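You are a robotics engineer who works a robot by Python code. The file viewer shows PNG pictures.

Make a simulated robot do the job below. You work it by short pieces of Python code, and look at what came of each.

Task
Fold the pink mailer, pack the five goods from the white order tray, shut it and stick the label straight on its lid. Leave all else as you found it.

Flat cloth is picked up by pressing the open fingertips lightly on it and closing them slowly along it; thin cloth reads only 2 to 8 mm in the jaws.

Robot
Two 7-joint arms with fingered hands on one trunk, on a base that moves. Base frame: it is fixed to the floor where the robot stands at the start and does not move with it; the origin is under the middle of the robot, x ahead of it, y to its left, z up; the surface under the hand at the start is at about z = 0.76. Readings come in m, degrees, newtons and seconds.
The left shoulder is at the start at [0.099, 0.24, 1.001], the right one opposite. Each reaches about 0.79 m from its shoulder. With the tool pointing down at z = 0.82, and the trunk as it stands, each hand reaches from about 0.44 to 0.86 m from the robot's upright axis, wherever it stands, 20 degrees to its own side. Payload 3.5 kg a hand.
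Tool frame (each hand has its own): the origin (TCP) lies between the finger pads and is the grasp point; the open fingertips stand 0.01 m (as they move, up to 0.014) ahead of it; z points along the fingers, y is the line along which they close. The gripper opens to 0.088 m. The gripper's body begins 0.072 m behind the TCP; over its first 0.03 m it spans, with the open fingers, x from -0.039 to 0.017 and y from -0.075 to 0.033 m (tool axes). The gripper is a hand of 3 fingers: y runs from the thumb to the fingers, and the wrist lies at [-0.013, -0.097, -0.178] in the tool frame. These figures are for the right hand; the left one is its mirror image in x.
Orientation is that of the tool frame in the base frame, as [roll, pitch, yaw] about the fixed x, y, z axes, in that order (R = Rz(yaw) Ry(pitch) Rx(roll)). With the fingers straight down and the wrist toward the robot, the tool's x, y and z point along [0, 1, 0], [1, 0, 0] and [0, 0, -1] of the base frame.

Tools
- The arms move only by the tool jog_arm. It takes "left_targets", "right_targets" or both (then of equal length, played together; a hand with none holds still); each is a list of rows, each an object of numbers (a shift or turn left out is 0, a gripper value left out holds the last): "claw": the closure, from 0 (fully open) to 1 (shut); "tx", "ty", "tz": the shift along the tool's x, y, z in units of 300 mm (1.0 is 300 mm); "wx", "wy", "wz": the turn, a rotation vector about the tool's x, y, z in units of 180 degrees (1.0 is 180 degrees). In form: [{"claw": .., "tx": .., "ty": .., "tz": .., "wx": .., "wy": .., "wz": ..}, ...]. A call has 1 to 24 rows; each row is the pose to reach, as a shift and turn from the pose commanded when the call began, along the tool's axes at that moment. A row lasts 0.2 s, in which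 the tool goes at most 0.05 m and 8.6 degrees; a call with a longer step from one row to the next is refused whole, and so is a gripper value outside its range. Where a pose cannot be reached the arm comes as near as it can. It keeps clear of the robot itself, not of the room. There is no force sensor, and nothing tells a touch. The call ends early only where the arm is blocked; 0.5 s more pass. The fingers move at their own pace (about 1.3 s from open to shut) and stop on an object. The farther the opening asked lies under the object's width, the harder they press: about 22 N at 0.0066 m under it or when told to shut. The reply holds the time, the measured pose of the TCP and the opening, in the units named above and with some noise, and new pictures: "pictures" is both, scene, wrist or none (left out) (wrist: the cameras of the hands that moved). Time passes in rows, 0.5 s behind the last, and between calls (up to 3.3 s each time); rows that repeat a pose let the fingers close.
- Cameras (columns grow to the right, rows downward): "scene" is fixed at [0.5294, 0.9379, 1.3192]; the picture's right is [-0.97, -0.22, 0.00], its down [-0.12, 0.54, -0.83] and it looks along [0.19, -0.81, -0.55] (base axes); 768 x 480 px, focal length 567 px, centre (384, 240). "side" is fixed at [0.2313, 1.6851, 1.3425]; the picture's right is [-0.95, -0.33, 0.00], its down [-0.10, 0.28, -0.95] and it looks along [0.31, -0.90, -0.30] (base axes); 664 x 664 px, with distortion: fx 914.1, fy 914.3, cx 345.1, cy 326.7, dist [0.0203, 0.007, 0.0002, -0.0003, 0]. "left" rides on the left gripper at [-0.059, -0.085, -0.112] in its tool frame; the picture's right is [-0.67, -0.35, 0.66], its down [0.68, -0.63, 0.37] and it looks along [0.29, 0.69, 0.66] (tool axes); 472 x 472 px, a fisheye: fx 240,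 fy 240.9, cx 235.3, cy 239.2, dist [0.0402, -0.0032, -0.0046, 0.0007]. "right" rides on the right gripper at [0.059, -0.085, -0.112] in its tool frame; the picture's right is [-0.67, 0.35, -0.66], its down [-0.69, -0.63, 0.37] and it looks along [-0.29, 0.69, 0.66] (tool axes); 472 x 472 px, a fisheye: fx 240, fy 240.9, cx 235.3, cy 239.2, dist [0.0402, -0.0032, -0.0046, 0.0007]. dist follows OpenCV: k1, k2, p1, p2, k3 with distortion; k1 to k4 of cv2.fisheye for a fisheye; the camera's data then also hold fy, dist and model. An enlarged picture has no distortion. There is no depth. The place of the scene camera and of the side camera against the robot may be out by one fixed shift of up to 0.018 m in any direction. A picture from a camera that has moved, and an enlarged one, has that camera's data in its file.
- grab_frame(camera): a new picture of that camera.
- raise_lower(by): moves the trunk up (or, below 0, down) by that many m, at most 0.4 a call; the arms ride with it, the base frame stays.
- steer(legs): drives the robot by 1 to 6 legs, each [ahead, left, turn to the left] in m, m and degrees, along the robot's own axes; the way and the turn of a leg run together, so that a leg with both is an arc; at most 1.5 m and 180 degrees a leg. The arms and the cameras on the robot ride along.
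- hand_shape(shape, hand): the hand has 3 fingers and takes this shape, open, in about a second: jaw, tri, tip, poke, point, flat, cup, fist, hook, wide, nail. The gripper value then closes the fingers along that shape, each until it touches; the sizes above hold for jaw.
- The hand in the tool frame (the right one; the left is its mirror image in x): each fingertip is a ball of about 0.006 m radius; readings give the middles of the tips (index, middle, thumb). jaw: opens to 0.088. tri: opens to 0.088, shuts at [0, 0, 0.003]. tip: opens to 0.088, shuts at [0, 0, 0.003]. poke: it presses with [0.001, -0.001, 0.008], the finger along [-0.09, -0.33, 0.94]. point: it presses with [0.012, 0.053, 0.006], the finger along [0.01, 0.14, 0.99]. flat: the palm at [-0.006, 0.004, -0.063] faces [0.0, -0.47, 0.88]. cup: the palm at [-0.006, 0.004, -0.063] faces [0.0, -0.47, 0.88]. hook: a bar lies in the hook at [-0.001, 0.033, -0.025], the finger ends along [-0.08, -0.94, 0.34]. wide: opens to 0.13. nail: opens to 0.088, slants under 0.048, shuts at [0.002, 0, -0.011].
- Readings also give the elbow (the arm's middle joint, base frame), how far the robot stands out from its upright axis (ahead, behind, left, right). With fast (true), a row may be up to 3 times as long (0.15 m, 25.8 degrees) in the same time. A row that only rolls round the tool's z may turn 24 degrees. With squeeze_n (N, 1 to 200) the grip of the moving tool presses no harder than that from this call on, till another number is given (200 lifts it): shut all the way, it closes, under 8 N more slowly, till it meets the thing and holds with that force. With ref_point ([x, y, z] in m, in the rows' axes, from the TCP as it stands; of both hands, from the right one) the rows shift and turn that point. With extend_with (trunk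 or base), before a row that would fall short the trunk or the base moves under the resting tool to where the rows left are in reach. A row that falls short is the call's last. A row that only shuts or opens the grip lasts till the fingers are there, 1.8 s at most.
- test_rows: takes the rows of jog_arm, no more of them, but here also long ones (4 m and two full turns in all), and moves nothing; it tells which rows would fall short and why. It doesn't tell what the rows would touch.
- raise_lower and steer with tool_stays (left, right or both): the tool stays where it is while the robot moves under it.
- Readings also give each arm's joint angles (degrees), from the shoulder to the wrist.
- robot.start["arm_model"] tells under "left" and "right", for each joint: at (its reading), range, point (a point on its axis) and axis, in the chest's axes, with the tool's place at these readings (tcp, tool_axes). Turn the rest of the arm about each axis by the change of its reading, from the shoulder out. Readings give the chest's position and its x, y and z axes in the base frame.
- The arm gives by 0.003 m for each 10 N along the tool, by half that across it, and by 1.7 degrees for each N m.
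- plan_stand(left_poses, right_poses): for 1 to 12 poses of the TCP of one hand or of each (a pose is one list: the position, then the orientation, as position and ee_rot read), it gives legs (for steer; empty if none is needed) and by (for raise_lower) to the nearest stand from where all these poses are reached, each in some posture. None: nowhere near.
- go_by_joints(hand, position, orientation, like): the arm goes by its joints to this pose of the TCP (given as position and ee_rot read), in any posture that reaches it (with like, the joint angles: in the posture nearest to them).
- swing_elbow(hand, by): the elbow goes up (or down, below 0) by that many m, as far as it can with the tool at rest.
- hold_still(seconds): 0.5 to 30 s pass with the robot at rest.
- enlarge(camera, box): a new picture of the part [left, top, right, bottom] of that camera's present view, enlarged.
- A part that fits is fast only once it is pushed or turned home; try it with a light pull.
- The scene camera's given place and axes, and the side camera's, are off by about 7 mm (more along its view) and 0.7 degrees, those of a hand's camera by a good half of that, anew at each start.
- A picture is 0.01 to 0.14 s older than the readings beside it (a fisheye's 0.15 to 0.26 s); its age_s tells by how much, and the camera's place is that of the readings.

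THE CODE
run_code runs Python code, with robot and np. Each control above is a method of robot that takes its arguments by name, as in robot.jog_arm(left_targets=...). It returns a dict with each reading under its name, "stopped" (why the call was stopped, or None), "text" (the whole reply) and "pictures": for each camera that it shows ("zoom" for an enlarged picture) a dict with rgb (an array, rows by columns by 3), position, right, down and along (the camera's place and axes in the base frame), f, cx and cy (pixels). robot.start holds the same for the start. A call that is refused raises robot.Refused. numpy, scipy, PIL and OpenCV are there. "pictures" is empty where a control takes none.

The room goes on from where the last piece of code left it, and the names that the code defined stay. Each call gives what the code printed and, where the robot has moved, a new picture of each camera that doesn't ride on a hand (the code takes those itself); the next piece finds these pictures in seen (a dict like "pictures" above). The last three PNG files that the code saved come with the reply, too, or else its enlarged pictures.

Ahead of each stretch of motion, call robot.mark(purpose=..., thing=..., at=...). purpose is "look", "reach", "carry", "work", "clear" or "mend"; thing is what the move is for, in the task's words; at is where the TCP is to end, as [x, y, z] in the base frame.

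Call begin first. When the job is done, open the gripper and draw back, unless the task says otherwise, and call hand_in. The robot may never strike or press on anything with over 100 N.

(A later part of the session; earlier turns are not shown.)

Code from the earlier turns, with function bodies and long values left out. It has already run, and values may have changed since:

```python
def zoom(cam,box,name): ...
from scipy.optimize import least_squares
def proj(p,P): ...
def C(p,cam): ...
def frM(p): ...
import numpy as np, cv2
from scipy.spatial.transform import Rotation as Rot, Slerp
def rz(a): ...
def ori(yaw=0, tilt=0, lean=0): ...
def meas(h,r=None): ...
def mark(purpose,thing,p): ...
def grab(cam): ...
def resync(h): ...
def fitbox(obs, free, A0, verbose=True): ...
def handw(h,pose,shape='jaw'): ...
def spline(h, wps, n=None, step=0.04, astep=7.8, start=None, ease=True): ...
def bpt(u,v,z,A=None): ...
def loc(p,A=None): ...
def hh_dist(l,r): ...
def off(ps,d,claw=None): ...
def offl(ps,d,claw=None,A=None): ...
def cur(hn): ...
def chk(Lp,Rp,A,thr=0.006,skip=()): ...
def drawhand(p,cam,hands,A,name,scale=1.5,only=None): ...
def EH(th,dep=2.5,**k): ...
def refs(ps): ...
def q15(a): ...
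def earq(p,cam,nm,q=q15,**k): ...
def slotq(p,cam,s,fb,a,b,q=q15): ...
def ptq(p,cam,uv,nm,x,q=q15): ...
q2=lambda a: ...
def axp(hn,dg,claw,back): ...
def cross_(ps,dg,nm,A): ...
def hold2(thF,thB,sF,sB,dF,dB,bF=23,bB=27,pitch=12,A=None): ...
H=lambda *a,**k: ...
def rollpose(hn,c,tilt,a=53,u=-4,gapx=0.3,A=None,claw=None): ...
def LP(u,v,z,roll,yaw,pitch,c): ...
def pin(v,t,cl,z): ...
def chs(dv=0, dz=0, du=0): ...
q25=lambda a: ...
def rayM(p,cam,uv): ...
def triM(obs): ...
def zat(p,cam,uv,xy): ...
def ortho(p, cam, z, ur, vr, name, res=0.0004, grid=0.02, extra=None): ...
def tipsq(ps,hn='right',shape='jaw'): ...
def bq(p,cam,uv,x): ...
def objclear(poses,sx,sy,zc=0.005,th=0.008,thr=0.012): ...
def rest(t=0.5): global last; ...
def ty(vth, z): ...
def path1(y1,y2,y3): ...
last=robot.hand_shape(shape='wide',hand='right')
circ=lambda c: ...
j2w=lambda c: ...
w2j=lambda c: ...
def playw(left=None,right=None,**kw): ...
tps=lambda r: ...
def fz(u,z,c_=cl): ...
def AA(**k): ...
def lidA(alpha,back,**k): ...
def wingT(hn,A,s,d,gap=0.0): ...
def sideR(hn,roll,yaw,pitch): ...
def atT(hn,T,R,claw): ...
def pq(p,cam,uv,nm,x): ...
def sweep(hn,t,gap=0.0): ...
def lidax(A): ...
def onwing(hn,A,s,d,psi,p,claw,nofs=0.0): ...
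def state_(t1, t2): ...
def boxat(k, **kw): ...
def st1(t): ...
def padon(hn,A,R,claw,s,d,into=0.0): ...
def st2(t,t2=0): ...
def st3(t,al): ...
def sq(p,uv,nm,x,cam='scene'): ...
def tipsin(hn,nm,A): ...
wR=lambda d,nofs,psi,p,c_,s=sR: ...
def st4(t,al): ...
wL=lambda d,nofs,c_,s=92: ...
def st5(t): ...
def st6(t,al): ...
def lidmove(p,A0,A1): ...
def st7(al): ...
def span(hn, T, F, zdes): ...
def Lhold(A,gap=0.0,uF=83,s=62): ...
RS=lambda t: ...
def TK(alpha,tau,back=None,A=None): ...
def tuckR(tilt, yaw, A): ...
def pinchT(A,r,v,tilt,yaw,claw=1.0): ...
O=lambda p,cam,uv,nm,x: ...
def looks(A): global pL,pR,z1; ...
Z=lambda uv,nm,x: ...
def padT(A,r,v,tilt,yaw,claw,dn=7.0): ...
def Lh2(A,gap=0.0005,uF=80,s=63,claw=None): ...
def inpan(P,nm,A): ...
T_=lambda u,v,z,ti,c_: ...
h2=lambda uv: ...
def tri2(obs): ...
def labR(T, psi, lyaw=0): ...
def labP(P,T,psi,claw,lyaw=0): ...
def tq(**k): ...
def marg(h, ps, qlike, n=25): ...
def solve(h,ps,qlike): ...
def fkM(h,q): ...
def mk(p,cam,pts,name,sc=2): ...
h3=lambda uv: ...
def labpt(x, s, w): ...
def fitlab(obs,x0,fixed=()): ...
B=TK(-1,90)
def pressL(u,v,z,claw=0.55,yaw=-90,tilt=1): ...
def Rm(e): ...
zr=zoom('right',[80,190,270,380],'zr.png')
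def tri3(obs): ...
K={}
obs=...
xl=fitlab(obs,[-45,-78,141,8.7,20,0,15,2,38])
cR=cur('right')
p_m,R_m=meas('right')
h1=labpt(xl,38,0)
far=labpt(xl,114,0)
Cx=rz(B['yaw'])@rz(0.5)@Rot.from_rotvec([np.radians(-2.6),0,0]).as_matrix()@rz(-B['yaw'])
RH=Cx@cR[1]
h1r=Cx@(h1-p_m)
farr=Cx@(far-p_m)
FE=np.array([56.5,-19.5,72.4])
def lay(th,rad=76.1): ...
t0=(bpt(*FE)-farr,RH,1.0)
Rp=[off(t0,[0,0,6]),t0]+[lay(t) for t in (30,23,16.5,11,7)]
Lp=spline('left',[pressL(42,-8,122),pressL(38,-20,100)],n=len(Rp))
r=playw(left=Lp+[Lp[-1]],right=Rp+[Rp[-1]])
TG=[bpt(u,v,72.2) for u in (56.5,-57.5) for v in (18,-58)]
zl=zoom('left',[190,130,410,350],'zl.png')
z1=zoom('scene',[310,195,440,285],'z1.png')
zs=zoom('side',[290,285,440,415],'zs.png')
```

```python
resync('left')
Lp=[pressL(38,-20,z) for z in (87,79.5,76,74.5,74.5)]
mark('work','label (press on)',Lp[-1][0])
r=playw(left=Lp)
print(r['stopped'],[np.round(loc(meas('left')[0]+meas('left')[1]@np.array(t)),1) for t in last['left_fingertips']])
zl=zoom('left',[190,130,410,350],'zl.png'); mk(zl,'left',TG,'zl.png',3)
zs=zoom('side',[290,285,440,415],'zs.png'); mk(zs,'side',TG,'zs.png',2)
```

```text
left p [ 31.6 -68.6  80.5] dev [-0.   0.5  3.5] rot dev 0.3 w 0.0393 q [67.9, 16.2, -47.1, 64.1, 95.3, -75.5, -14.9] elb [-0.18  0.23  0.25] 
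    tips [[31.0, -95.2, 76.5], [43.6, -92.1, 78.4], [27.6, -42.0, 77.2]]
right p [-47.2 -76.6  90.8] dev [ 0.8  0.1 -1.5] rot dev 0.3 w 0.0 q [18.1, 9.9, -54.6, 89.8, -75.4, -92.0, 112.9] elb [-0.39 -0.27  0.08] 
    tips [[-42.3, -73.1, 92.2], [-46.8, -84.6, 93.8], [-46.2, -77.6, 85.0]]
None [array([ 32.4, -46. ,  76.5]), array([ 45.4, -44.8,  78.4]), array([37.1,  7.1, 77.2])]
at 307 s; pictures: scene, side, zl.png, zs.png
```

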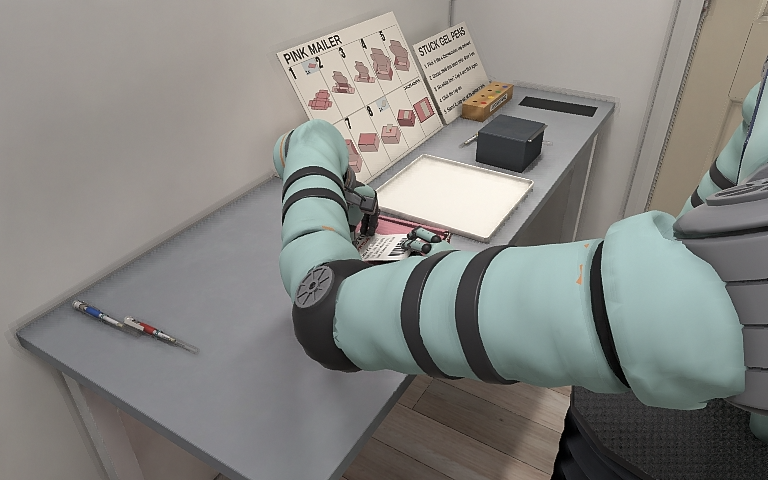

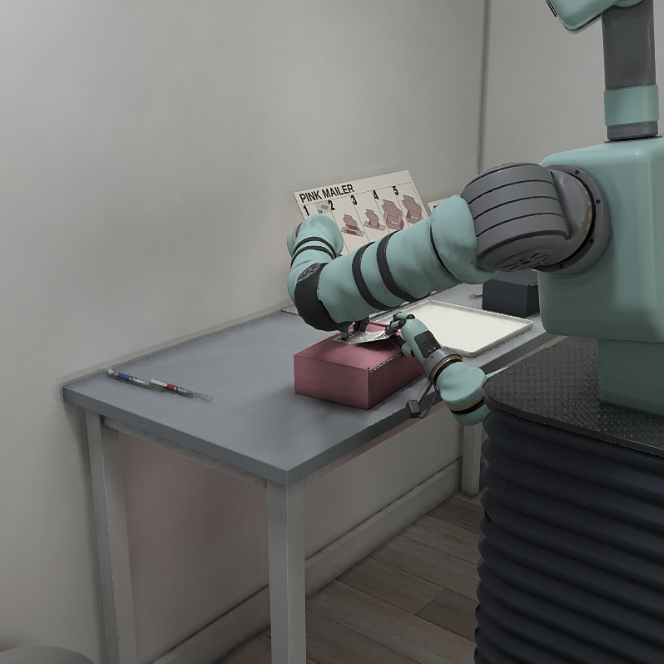

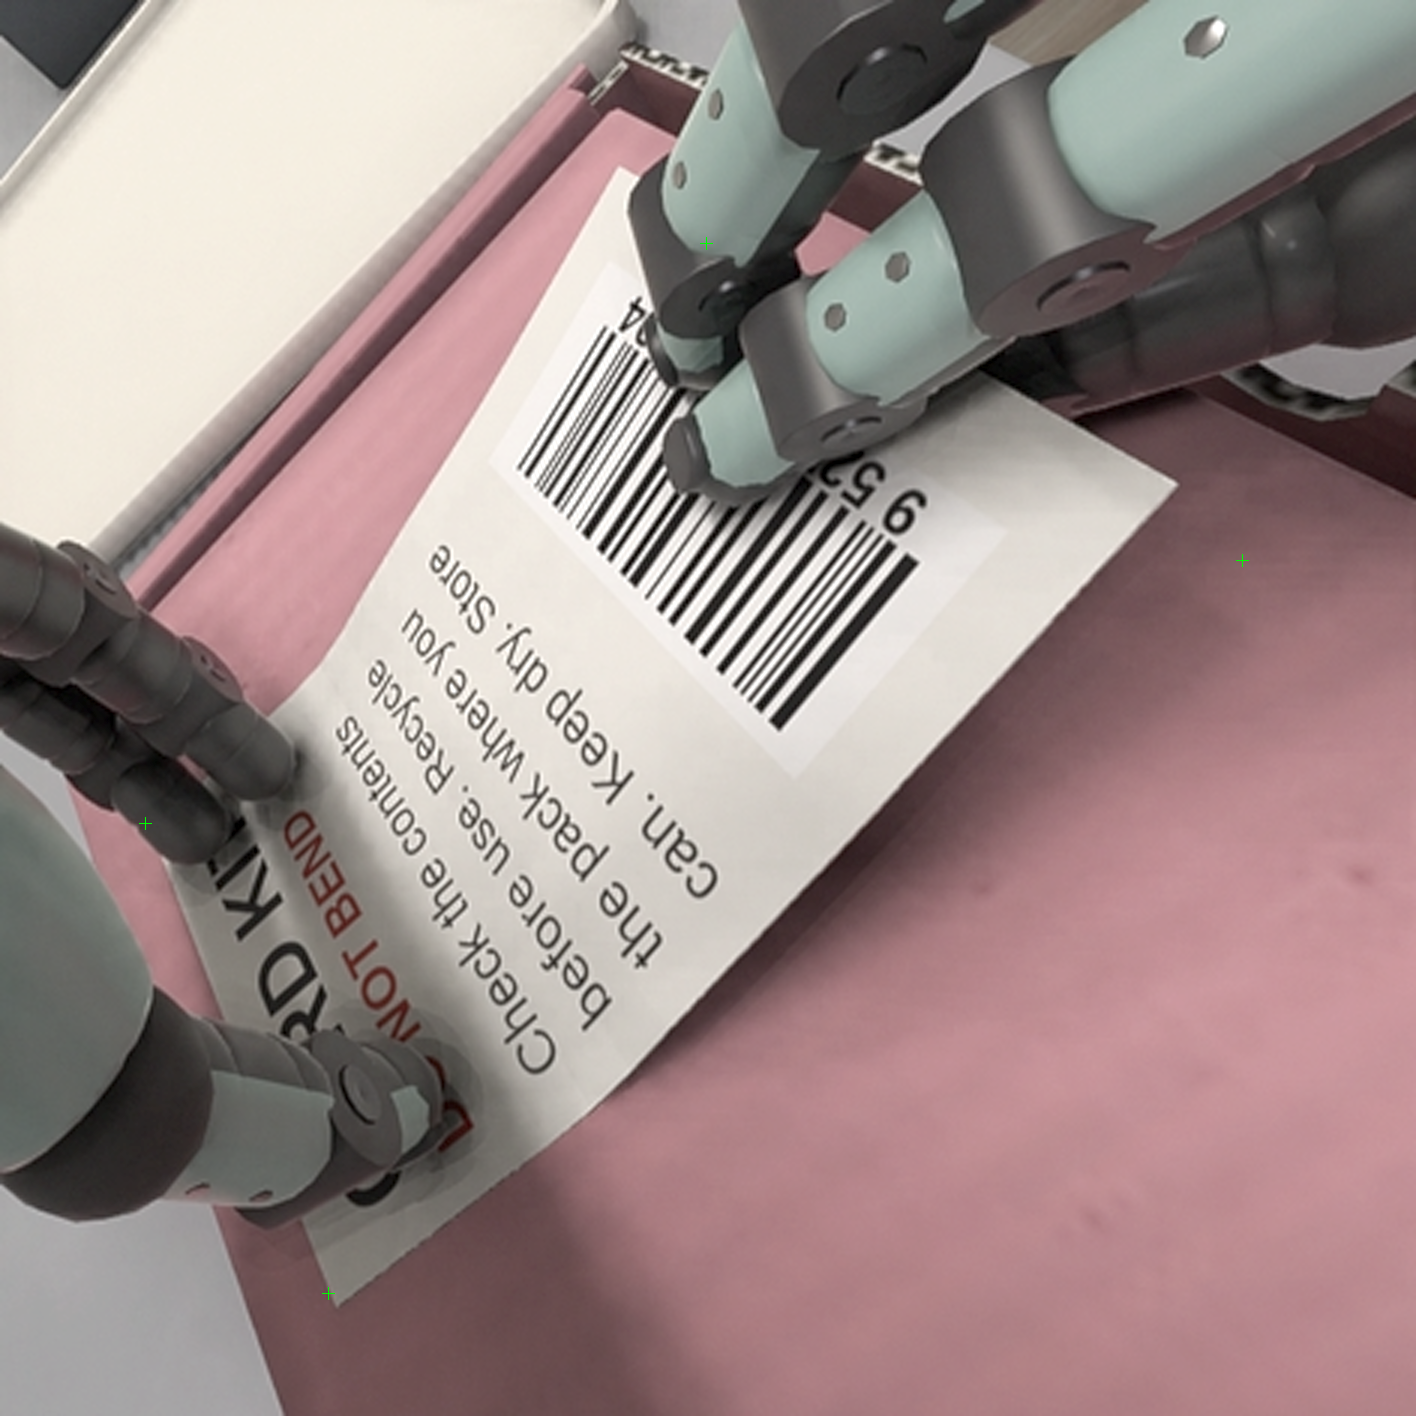

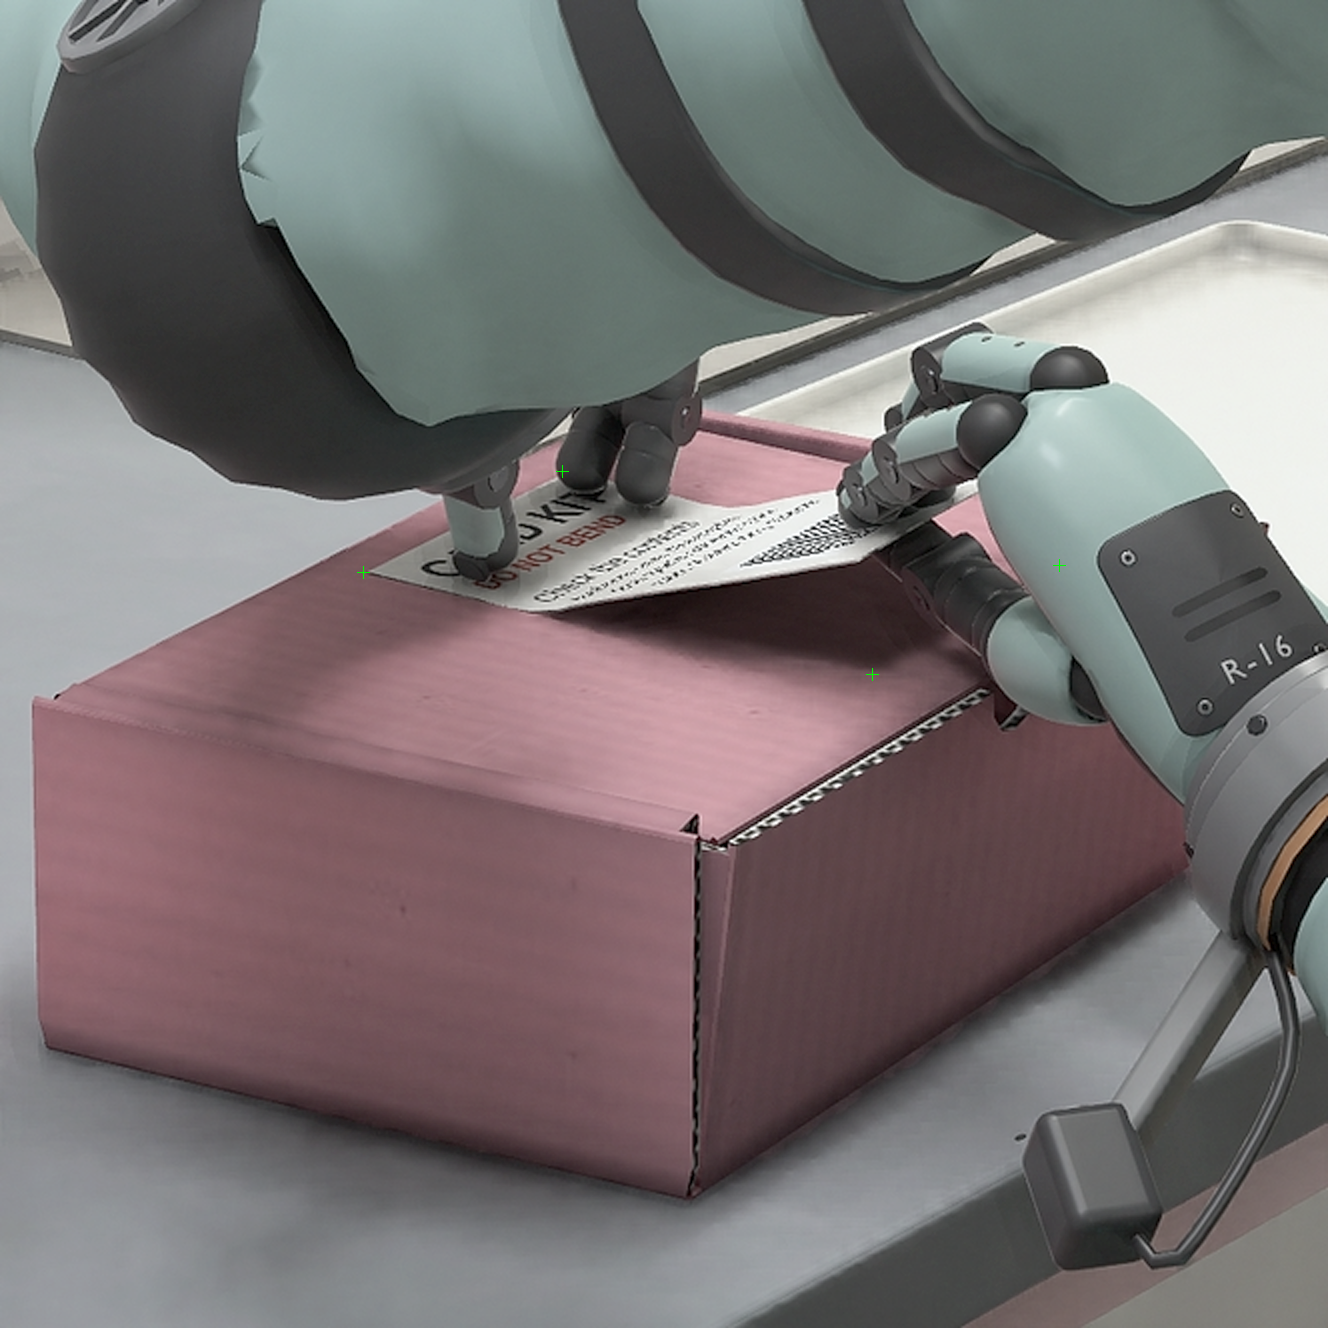

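```python
resync('right'); cR=cur('right')
R1=[offl(cR,[0,0,2.5],0.87),offl(cR,[-14,0,3.5],0.84),offl(cR,[-38,0,5],0.8)]
restR=(np.array([-0.125,-0.19,0.135]),ori(-12,62),0.25)
R2=spline('right',[(np.array([-0.112,-0.115,0.11]),cR[1],0.6),restR],start=R1[-1])
chk(None,R1+R2,TK(-2,90),thr=0.012); print(tq(right=R1+R2))
for ps in R1+R2:
    n,X,rr=handw('right',ps); tb=min((np.hypot(max(0,-0.1305-0.038*x[1]-x[0]),max(0,x[2]))-r_,a) for a,x,r_ in zip(n,X,rr)); print(round(tb[0]*1000),tb[1],end='; ')
print(hh_dist(pressL(-38,-20,74),restR))
```

```text
0 L [ 37 -20  77] lid:mid_tip -3 | R [-42 -16  93] front:thenar 5 lid:th_prox 6 tuck:th_prox 9 table:cam 11 | 
1 L [ 37 -20  77]  | R [-56 -16  94] front:th_prox 4 lid:th_tip 6 tuck:th_prox 8 | 
2 L [ 37 -20  77]  | R [-80 -16  96] front:th_tip 5 | 
3 L [ 37 -20  77]  | R [-103  -32  105]  | 
4 L [ 37 -20  77]  | R [-116  -51  113]  | 
5 L [ 37 -20  77]  | R [-124  -72  121]  | 
6 L [ 37 -20  77]  | R [-131  -93  128]  | 
7 L [ 37 -20  77]  | R [-136 -116  135]  | 
every row is in reach
11 cam; 23 cam; 46 cam; 68 cam; 81 th_tip; 85 th_tip; 90 th_tip; 95 th_tip; (90, 'ix_prox', 'ix_tip')
at 307 s; pictures: scene, side
```

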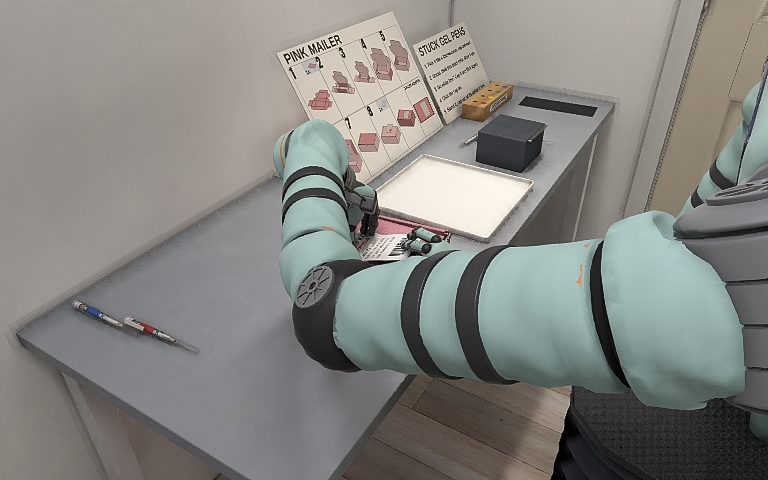

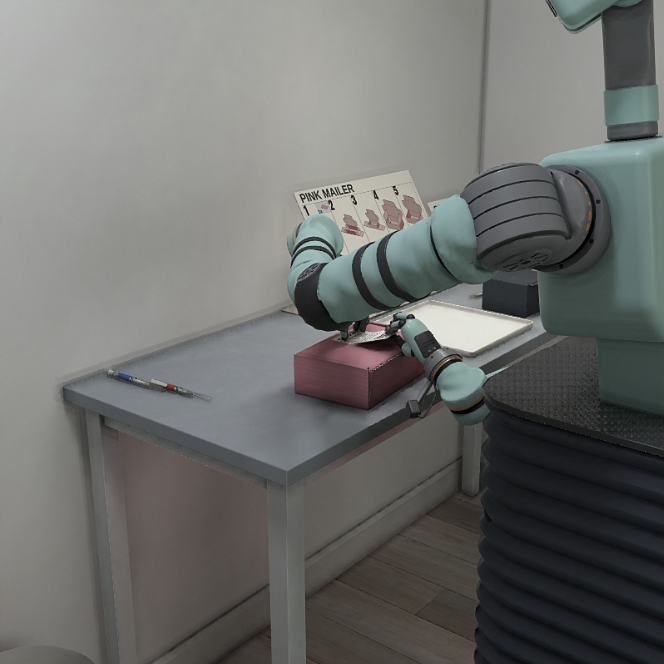

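```python
R1=[(cR[0],cR[1],0.9),offl(cR,[-5,0,4],0.86),offl(cR,[-20,0,6],0.84),offl(cR,[-42,0,8],0.8)]
restR=(np.array([-0.125,-0.19,0.135]),ori(-12,62),0.15)
R2=spline('right',[(np.array([-0.114,-0.115,0.112]),cR[1],0.6),restR],start=R1[-1])
mark('clear','label',restR[0])
r=playw(right=R1+R2)
print(r['stopped'])
zl=zoom('left',[190,130,410,350],'zl.png'); mk(zl,'left',TG,'zl.png',3)
zs=zoom('side',[290,285,440,415],'zs.png'); mk(zs,'side',TG,'zs.png',2)
```

```text
left p [ 30.9 -70.5  79.9] dev [-0.7 -1.4  2.9] rot dev 0.3 w 0.0411 q [67.9, 16.0, -47.2, 63.9, 95.3, -75.4, -14.8] elb [-0.18  0.23  0.25] 
    tips [[28.6, -96.9, 77.8], [43.4, -94.9, 76.6], [27.3, -43.9, 77.1]]
right p [-124.8 -193.   136.7] dev [ 0.2 -3.   1.7] rot dev 0.4 w 0.0753 q [-0.2, 34.5, -49.0, 131.9, -57.8, -82.7, 107.5] elb [-0.48 -0.4   0.12] 
    tips [[-99.9, -193.1, 173.9], [-105.7, -207.6, 173.6], [-142.3, -188.6, 96.4]]
None
at 311 s; pictures: scene, side, zl.png, zs.png
```

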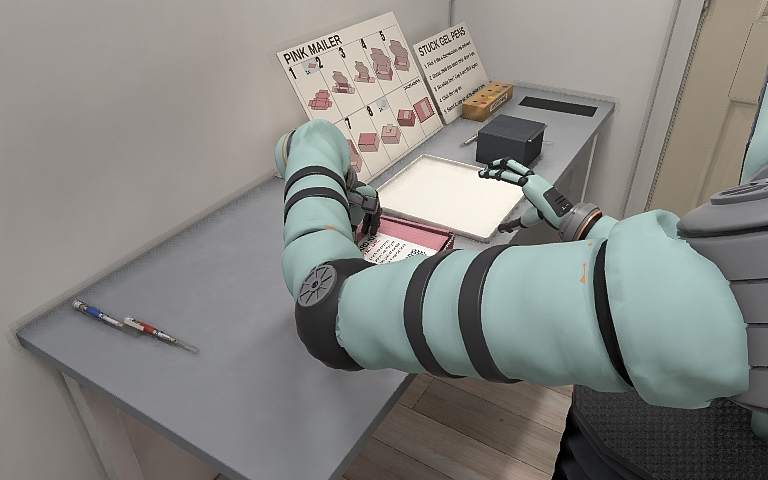

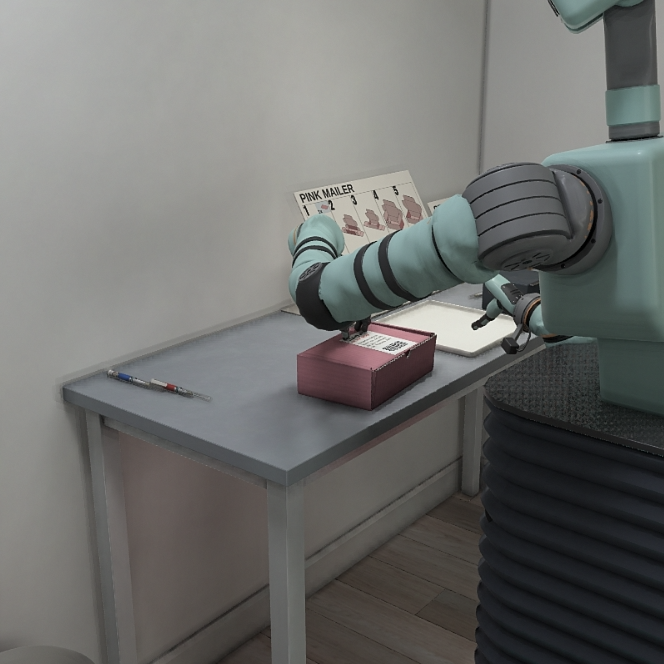

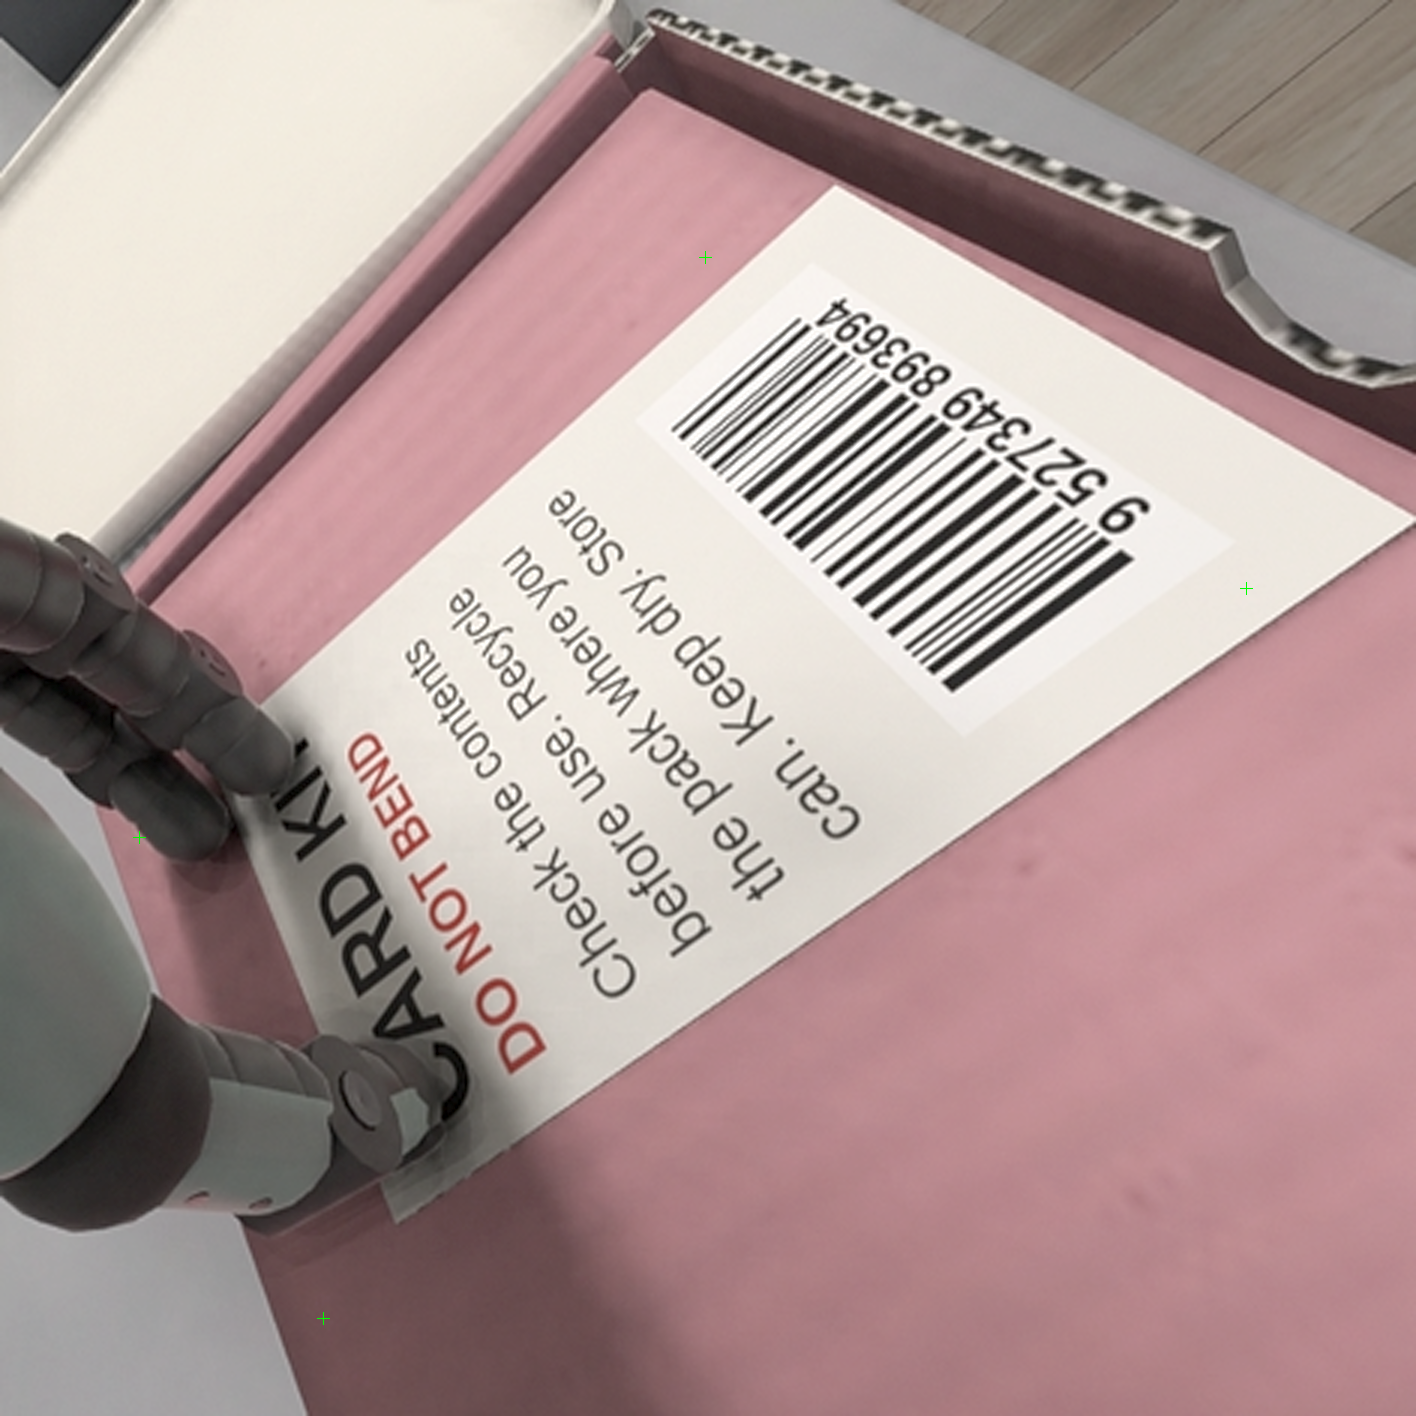

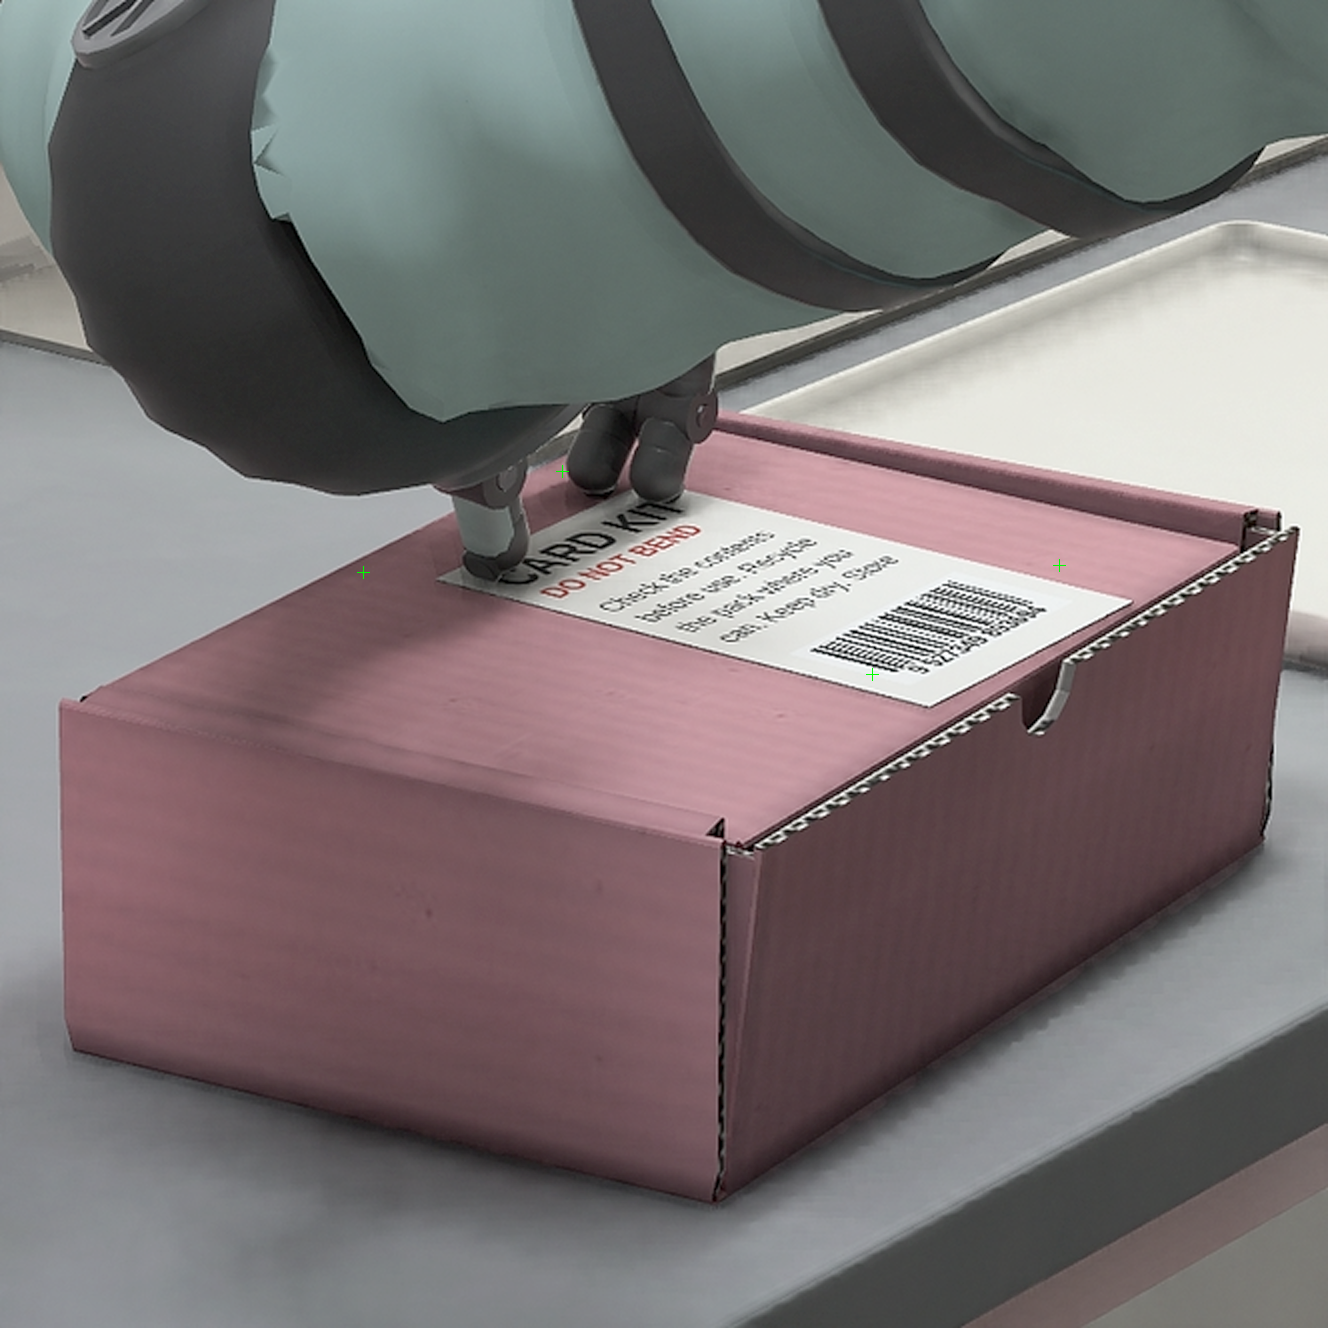

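```python
print(last['text'][:1500])
pL=grab('left'); mk(pL,'left',[],'l.png',3)
z1=zoom('scene',[340,200,470,280],'z1.png'); mk(z1,'scene',[],'z1.png',2)
pR=grab('right'); mk(pR,'right',[],'r.png',2)
```

```text
t: 311.2
left_position: [0.7137, 0.2435, 0.8409]
left_ee_rot: [179.3, 0.1, -12.2]
left_gripper_width: 0.0411
left_shape: jaw
left_fingertips: [[-0.0063, 0.0257, 0.0024], [0.0087, 0.0259, 0.0036], [0.0004, -0.0269, 0.0025]]
left_joint angles: [67.9, 16.0, -47.2, 63.9, 95.3, -75.4, -14.8]
left_elbow: [0.6265, 0.5995, 1.0073]
right_position: [0.5246, 0.1844, 0.8977]
right_ee_rot: [117.7, -0.1, 56.9]
right_gripper_width: 0.0753
right_shape: wide
right_fingertips: [[0.0053, 0.0442, 0.0042], [-0.0101, 0.0428, 0.002], [0.0005, -0.0441, 0.0027]]
right_joint angles: [-0.2, 34.5, -49.0, 131.9, -57.8, -82.7, 107.5]
right_elbow: [0.1177, 0.1192, 0.8767]
right joints allow a turn about the tool's z of: [60.0, -60.0]
trunk travel left (down, up): [-0.22, 0.234]
robot x, y, heading: [0.2213, 0.4937, -20.6]
stands out: [0.6, 0.251, 0.314, 0.468]
chest position: [0.2363, 0.4902, 1.1427]
chest axes: [[0.9262, -0.3476, -0.1459], [0.3515, 0.9362, 0.0008], [0.1363, -0.052, 0.9893]]
at 311 s; pictures: l.png, z1.png, r.png
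```

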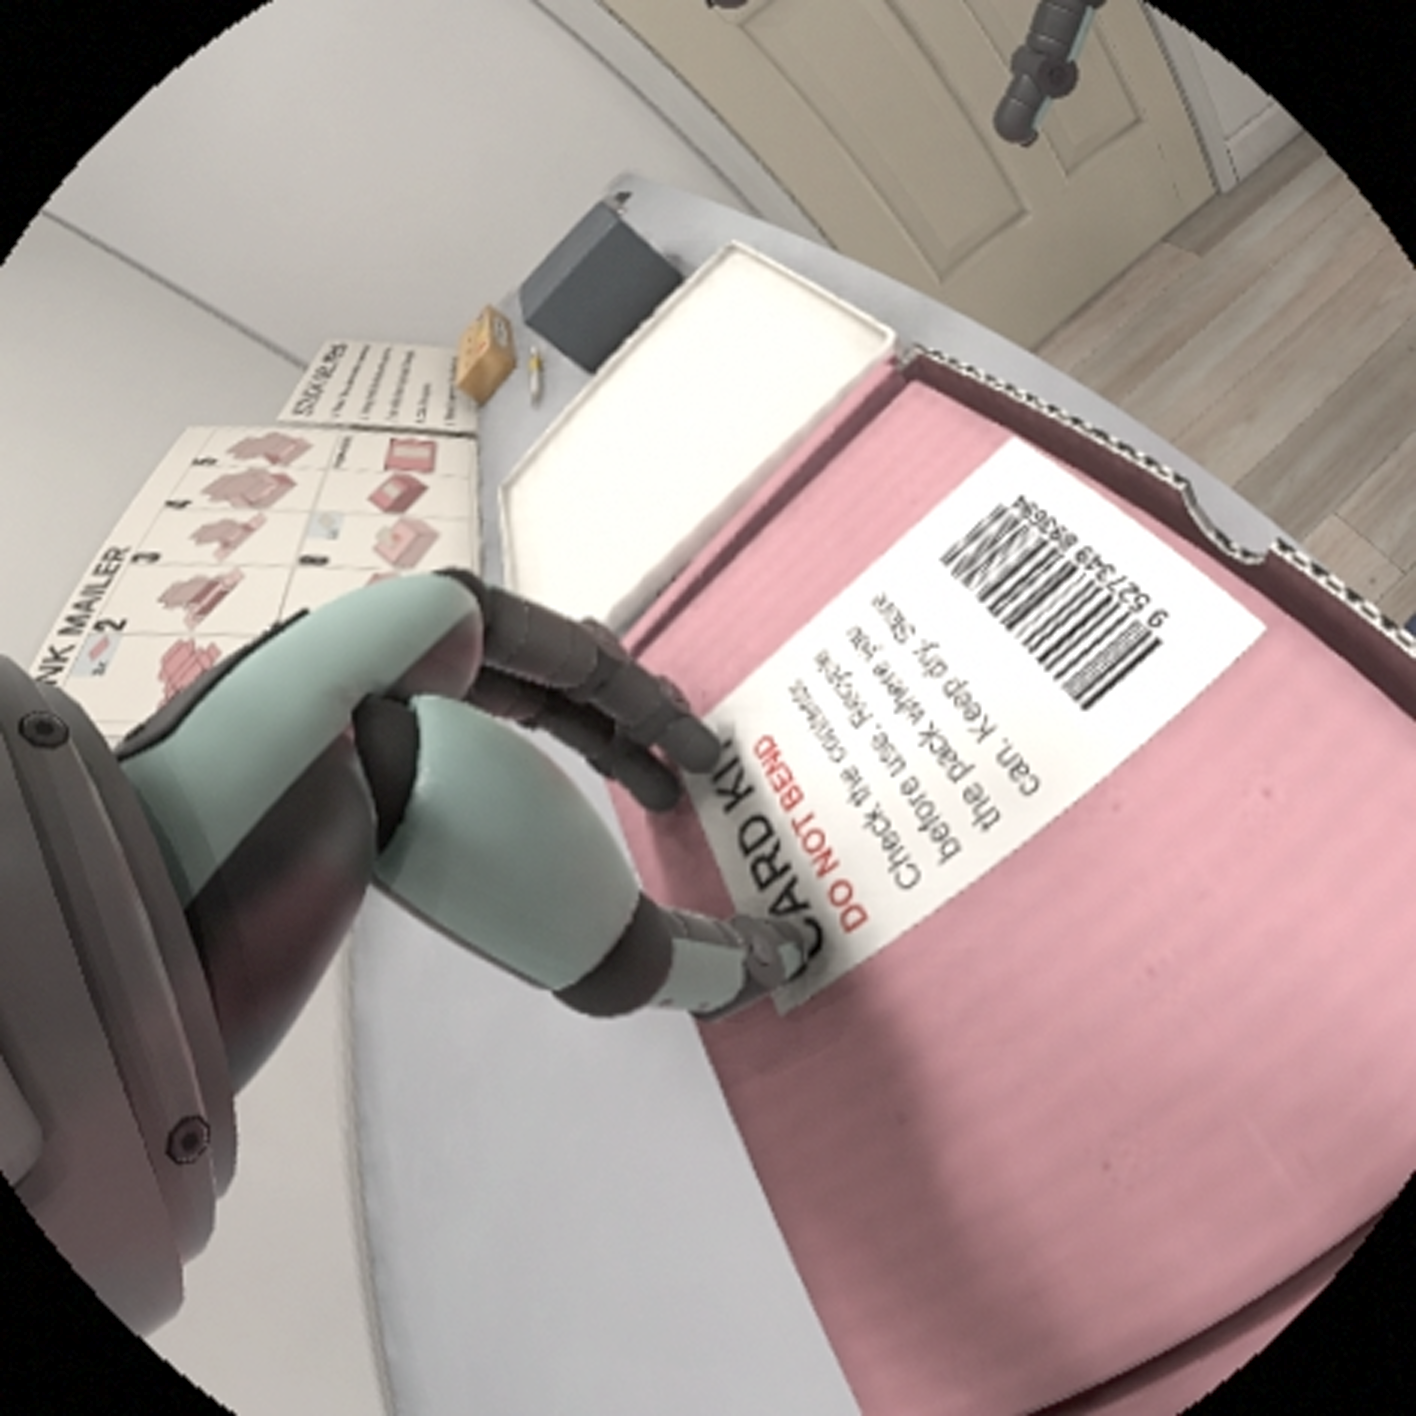

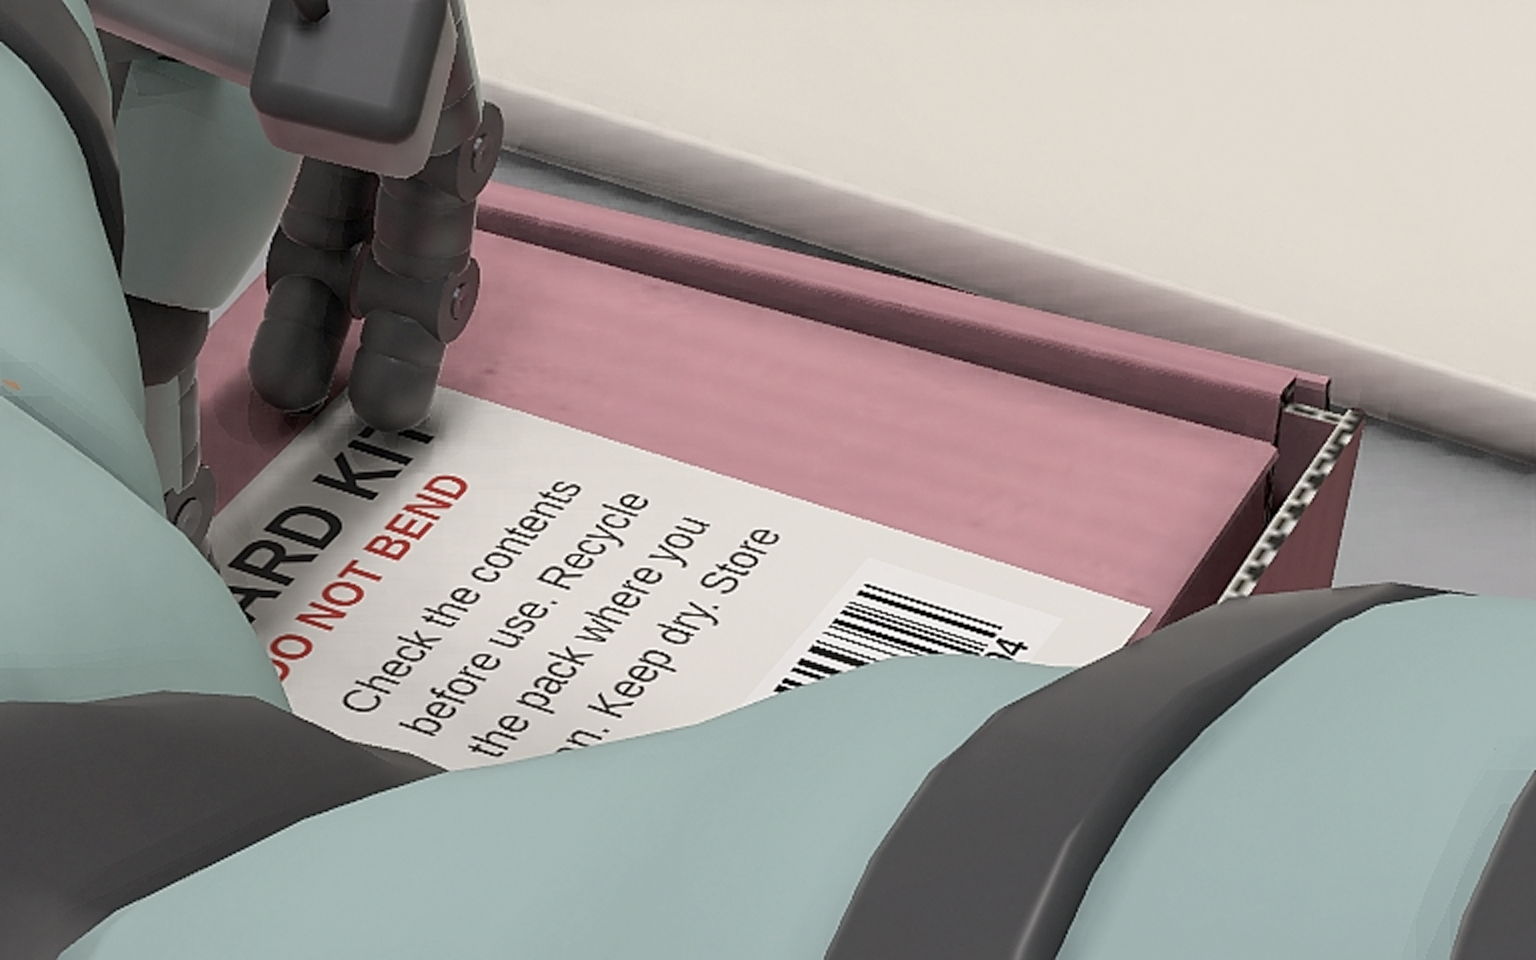

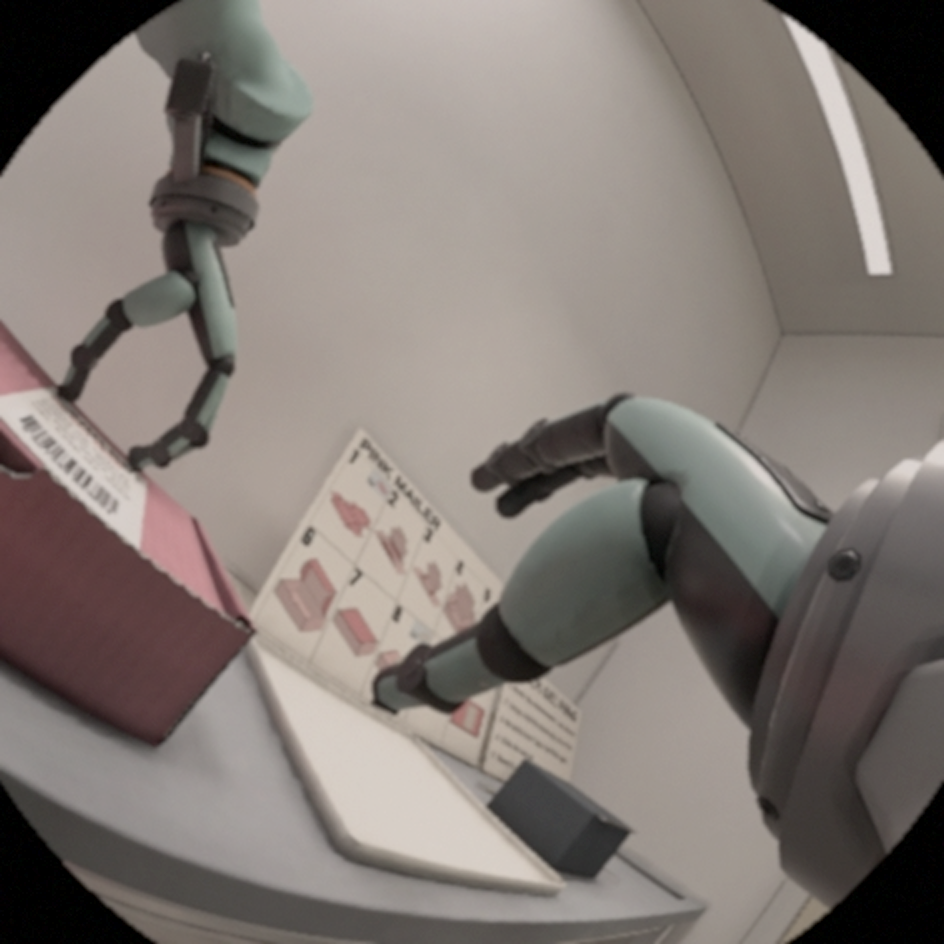

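```python
Ob=lambda p,cam,uv,nm,x:[(p,cam,uv,nm,x)]
obs=Ob(zs,'side',h2((59,702)),'sideL',(71,180.5,0))+Ob(zs,'side',h2((720,839)),'sideL',(-71,180.5,0))+Ob(zs,'side',h2((1297,528)),'front',(-138.5,-108,0))+Ob(zs,'side',h2((758,851)),'front',(-138.5,108,0))+Ob(zs,'side',h2((1240,545)),'lid',(275.5,-100,0))+Ob(zs,'side',h2((718,1200)),'base',(-70,110,0))
obs+=Ob(z1,'scene',h2((1276,447)),'lid',(275.5,-100,0))+Ob(z1,'scene',h2((1357,414)),'front',(-138.5,-108,1.6))
obs+=Ob(zl,'left',h3((651,88)),'lid',(275.5,-100,0))+Ob(zl,'left',h3((653,16)),'front',(-138.5,-108,1.6))
A5=fitbox(obs,['du','dv','yaw','lid','front','back'],TK(-2.2,90)); print(180-A5['back']-A5['lid'])
KK={'FL':tri3([(zs,'side',h2((435,581)),1),(zl,'left',h3((396,1223)),1)]),'NL':tri3([(zs,'side',h2((929,707)),1),(pL,'left',h3((1269,628)),1)]),'NR':tri3([(zs,'side',h2((1135,602)),1),(zl,'left',h3((836,185)),1),(z1,'scene',h2((1150,607)),1)])}
for k,(x,e) in KK.items(): print(k,np.round(loc(x,A5),1),np.round(inpan(x,'lid',A5)-[139,0,0],1),e)
drawhand(pL,'left',[],A5,'l.png',3,only=['lid','front','spineR']); drawhand(zs,'side',[],A5,'zs.png',2,only=['lid','front','sideL'])
```

```text
{'du': -14.8, 'dv': -57.3, 'yaw': 8.2, 'front': 85.1, 'eFL': 90, 'eFR': 90, 'back': 91.2, 'dz': 0, 'pitch': 0, 'lid': 91.1, 'eBL': 90, 'wingR': 86.3, 'wingL': 86.3, 'eBR': 90, 'sideR': 90, 'spineR': 90, 'rollR': 90, 'sideL': 90, 'spineL': 90, 'rollL': 90, 'tuck': 90} [ 2.3 -0.6 -1.4  2.2  1.7  1.6  0.8  1.1 -0.3  1.8 -2.1  4.2 -0.4  0.6 -1.7 -1.1 -2.3 -2.6 -2.7 -2.6]
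-2.299999999999997
FL [49.5 16.8 72.1] [19.  16.8 -0.7] [-0.6 -0.2  0.4 -0.4]
NL [-63.6  21.5  68.5] [132.1  21.5  -1.6] [-0.5  0.3  0.  -0.5]
NR [-66.9 -55.3  67.6] [135.4 -55.3  -0.8] [-0.7  0.4 -0.6 -1.1 -0.1  0.9]
at 311 s; pictures: l.png, zs.png
```

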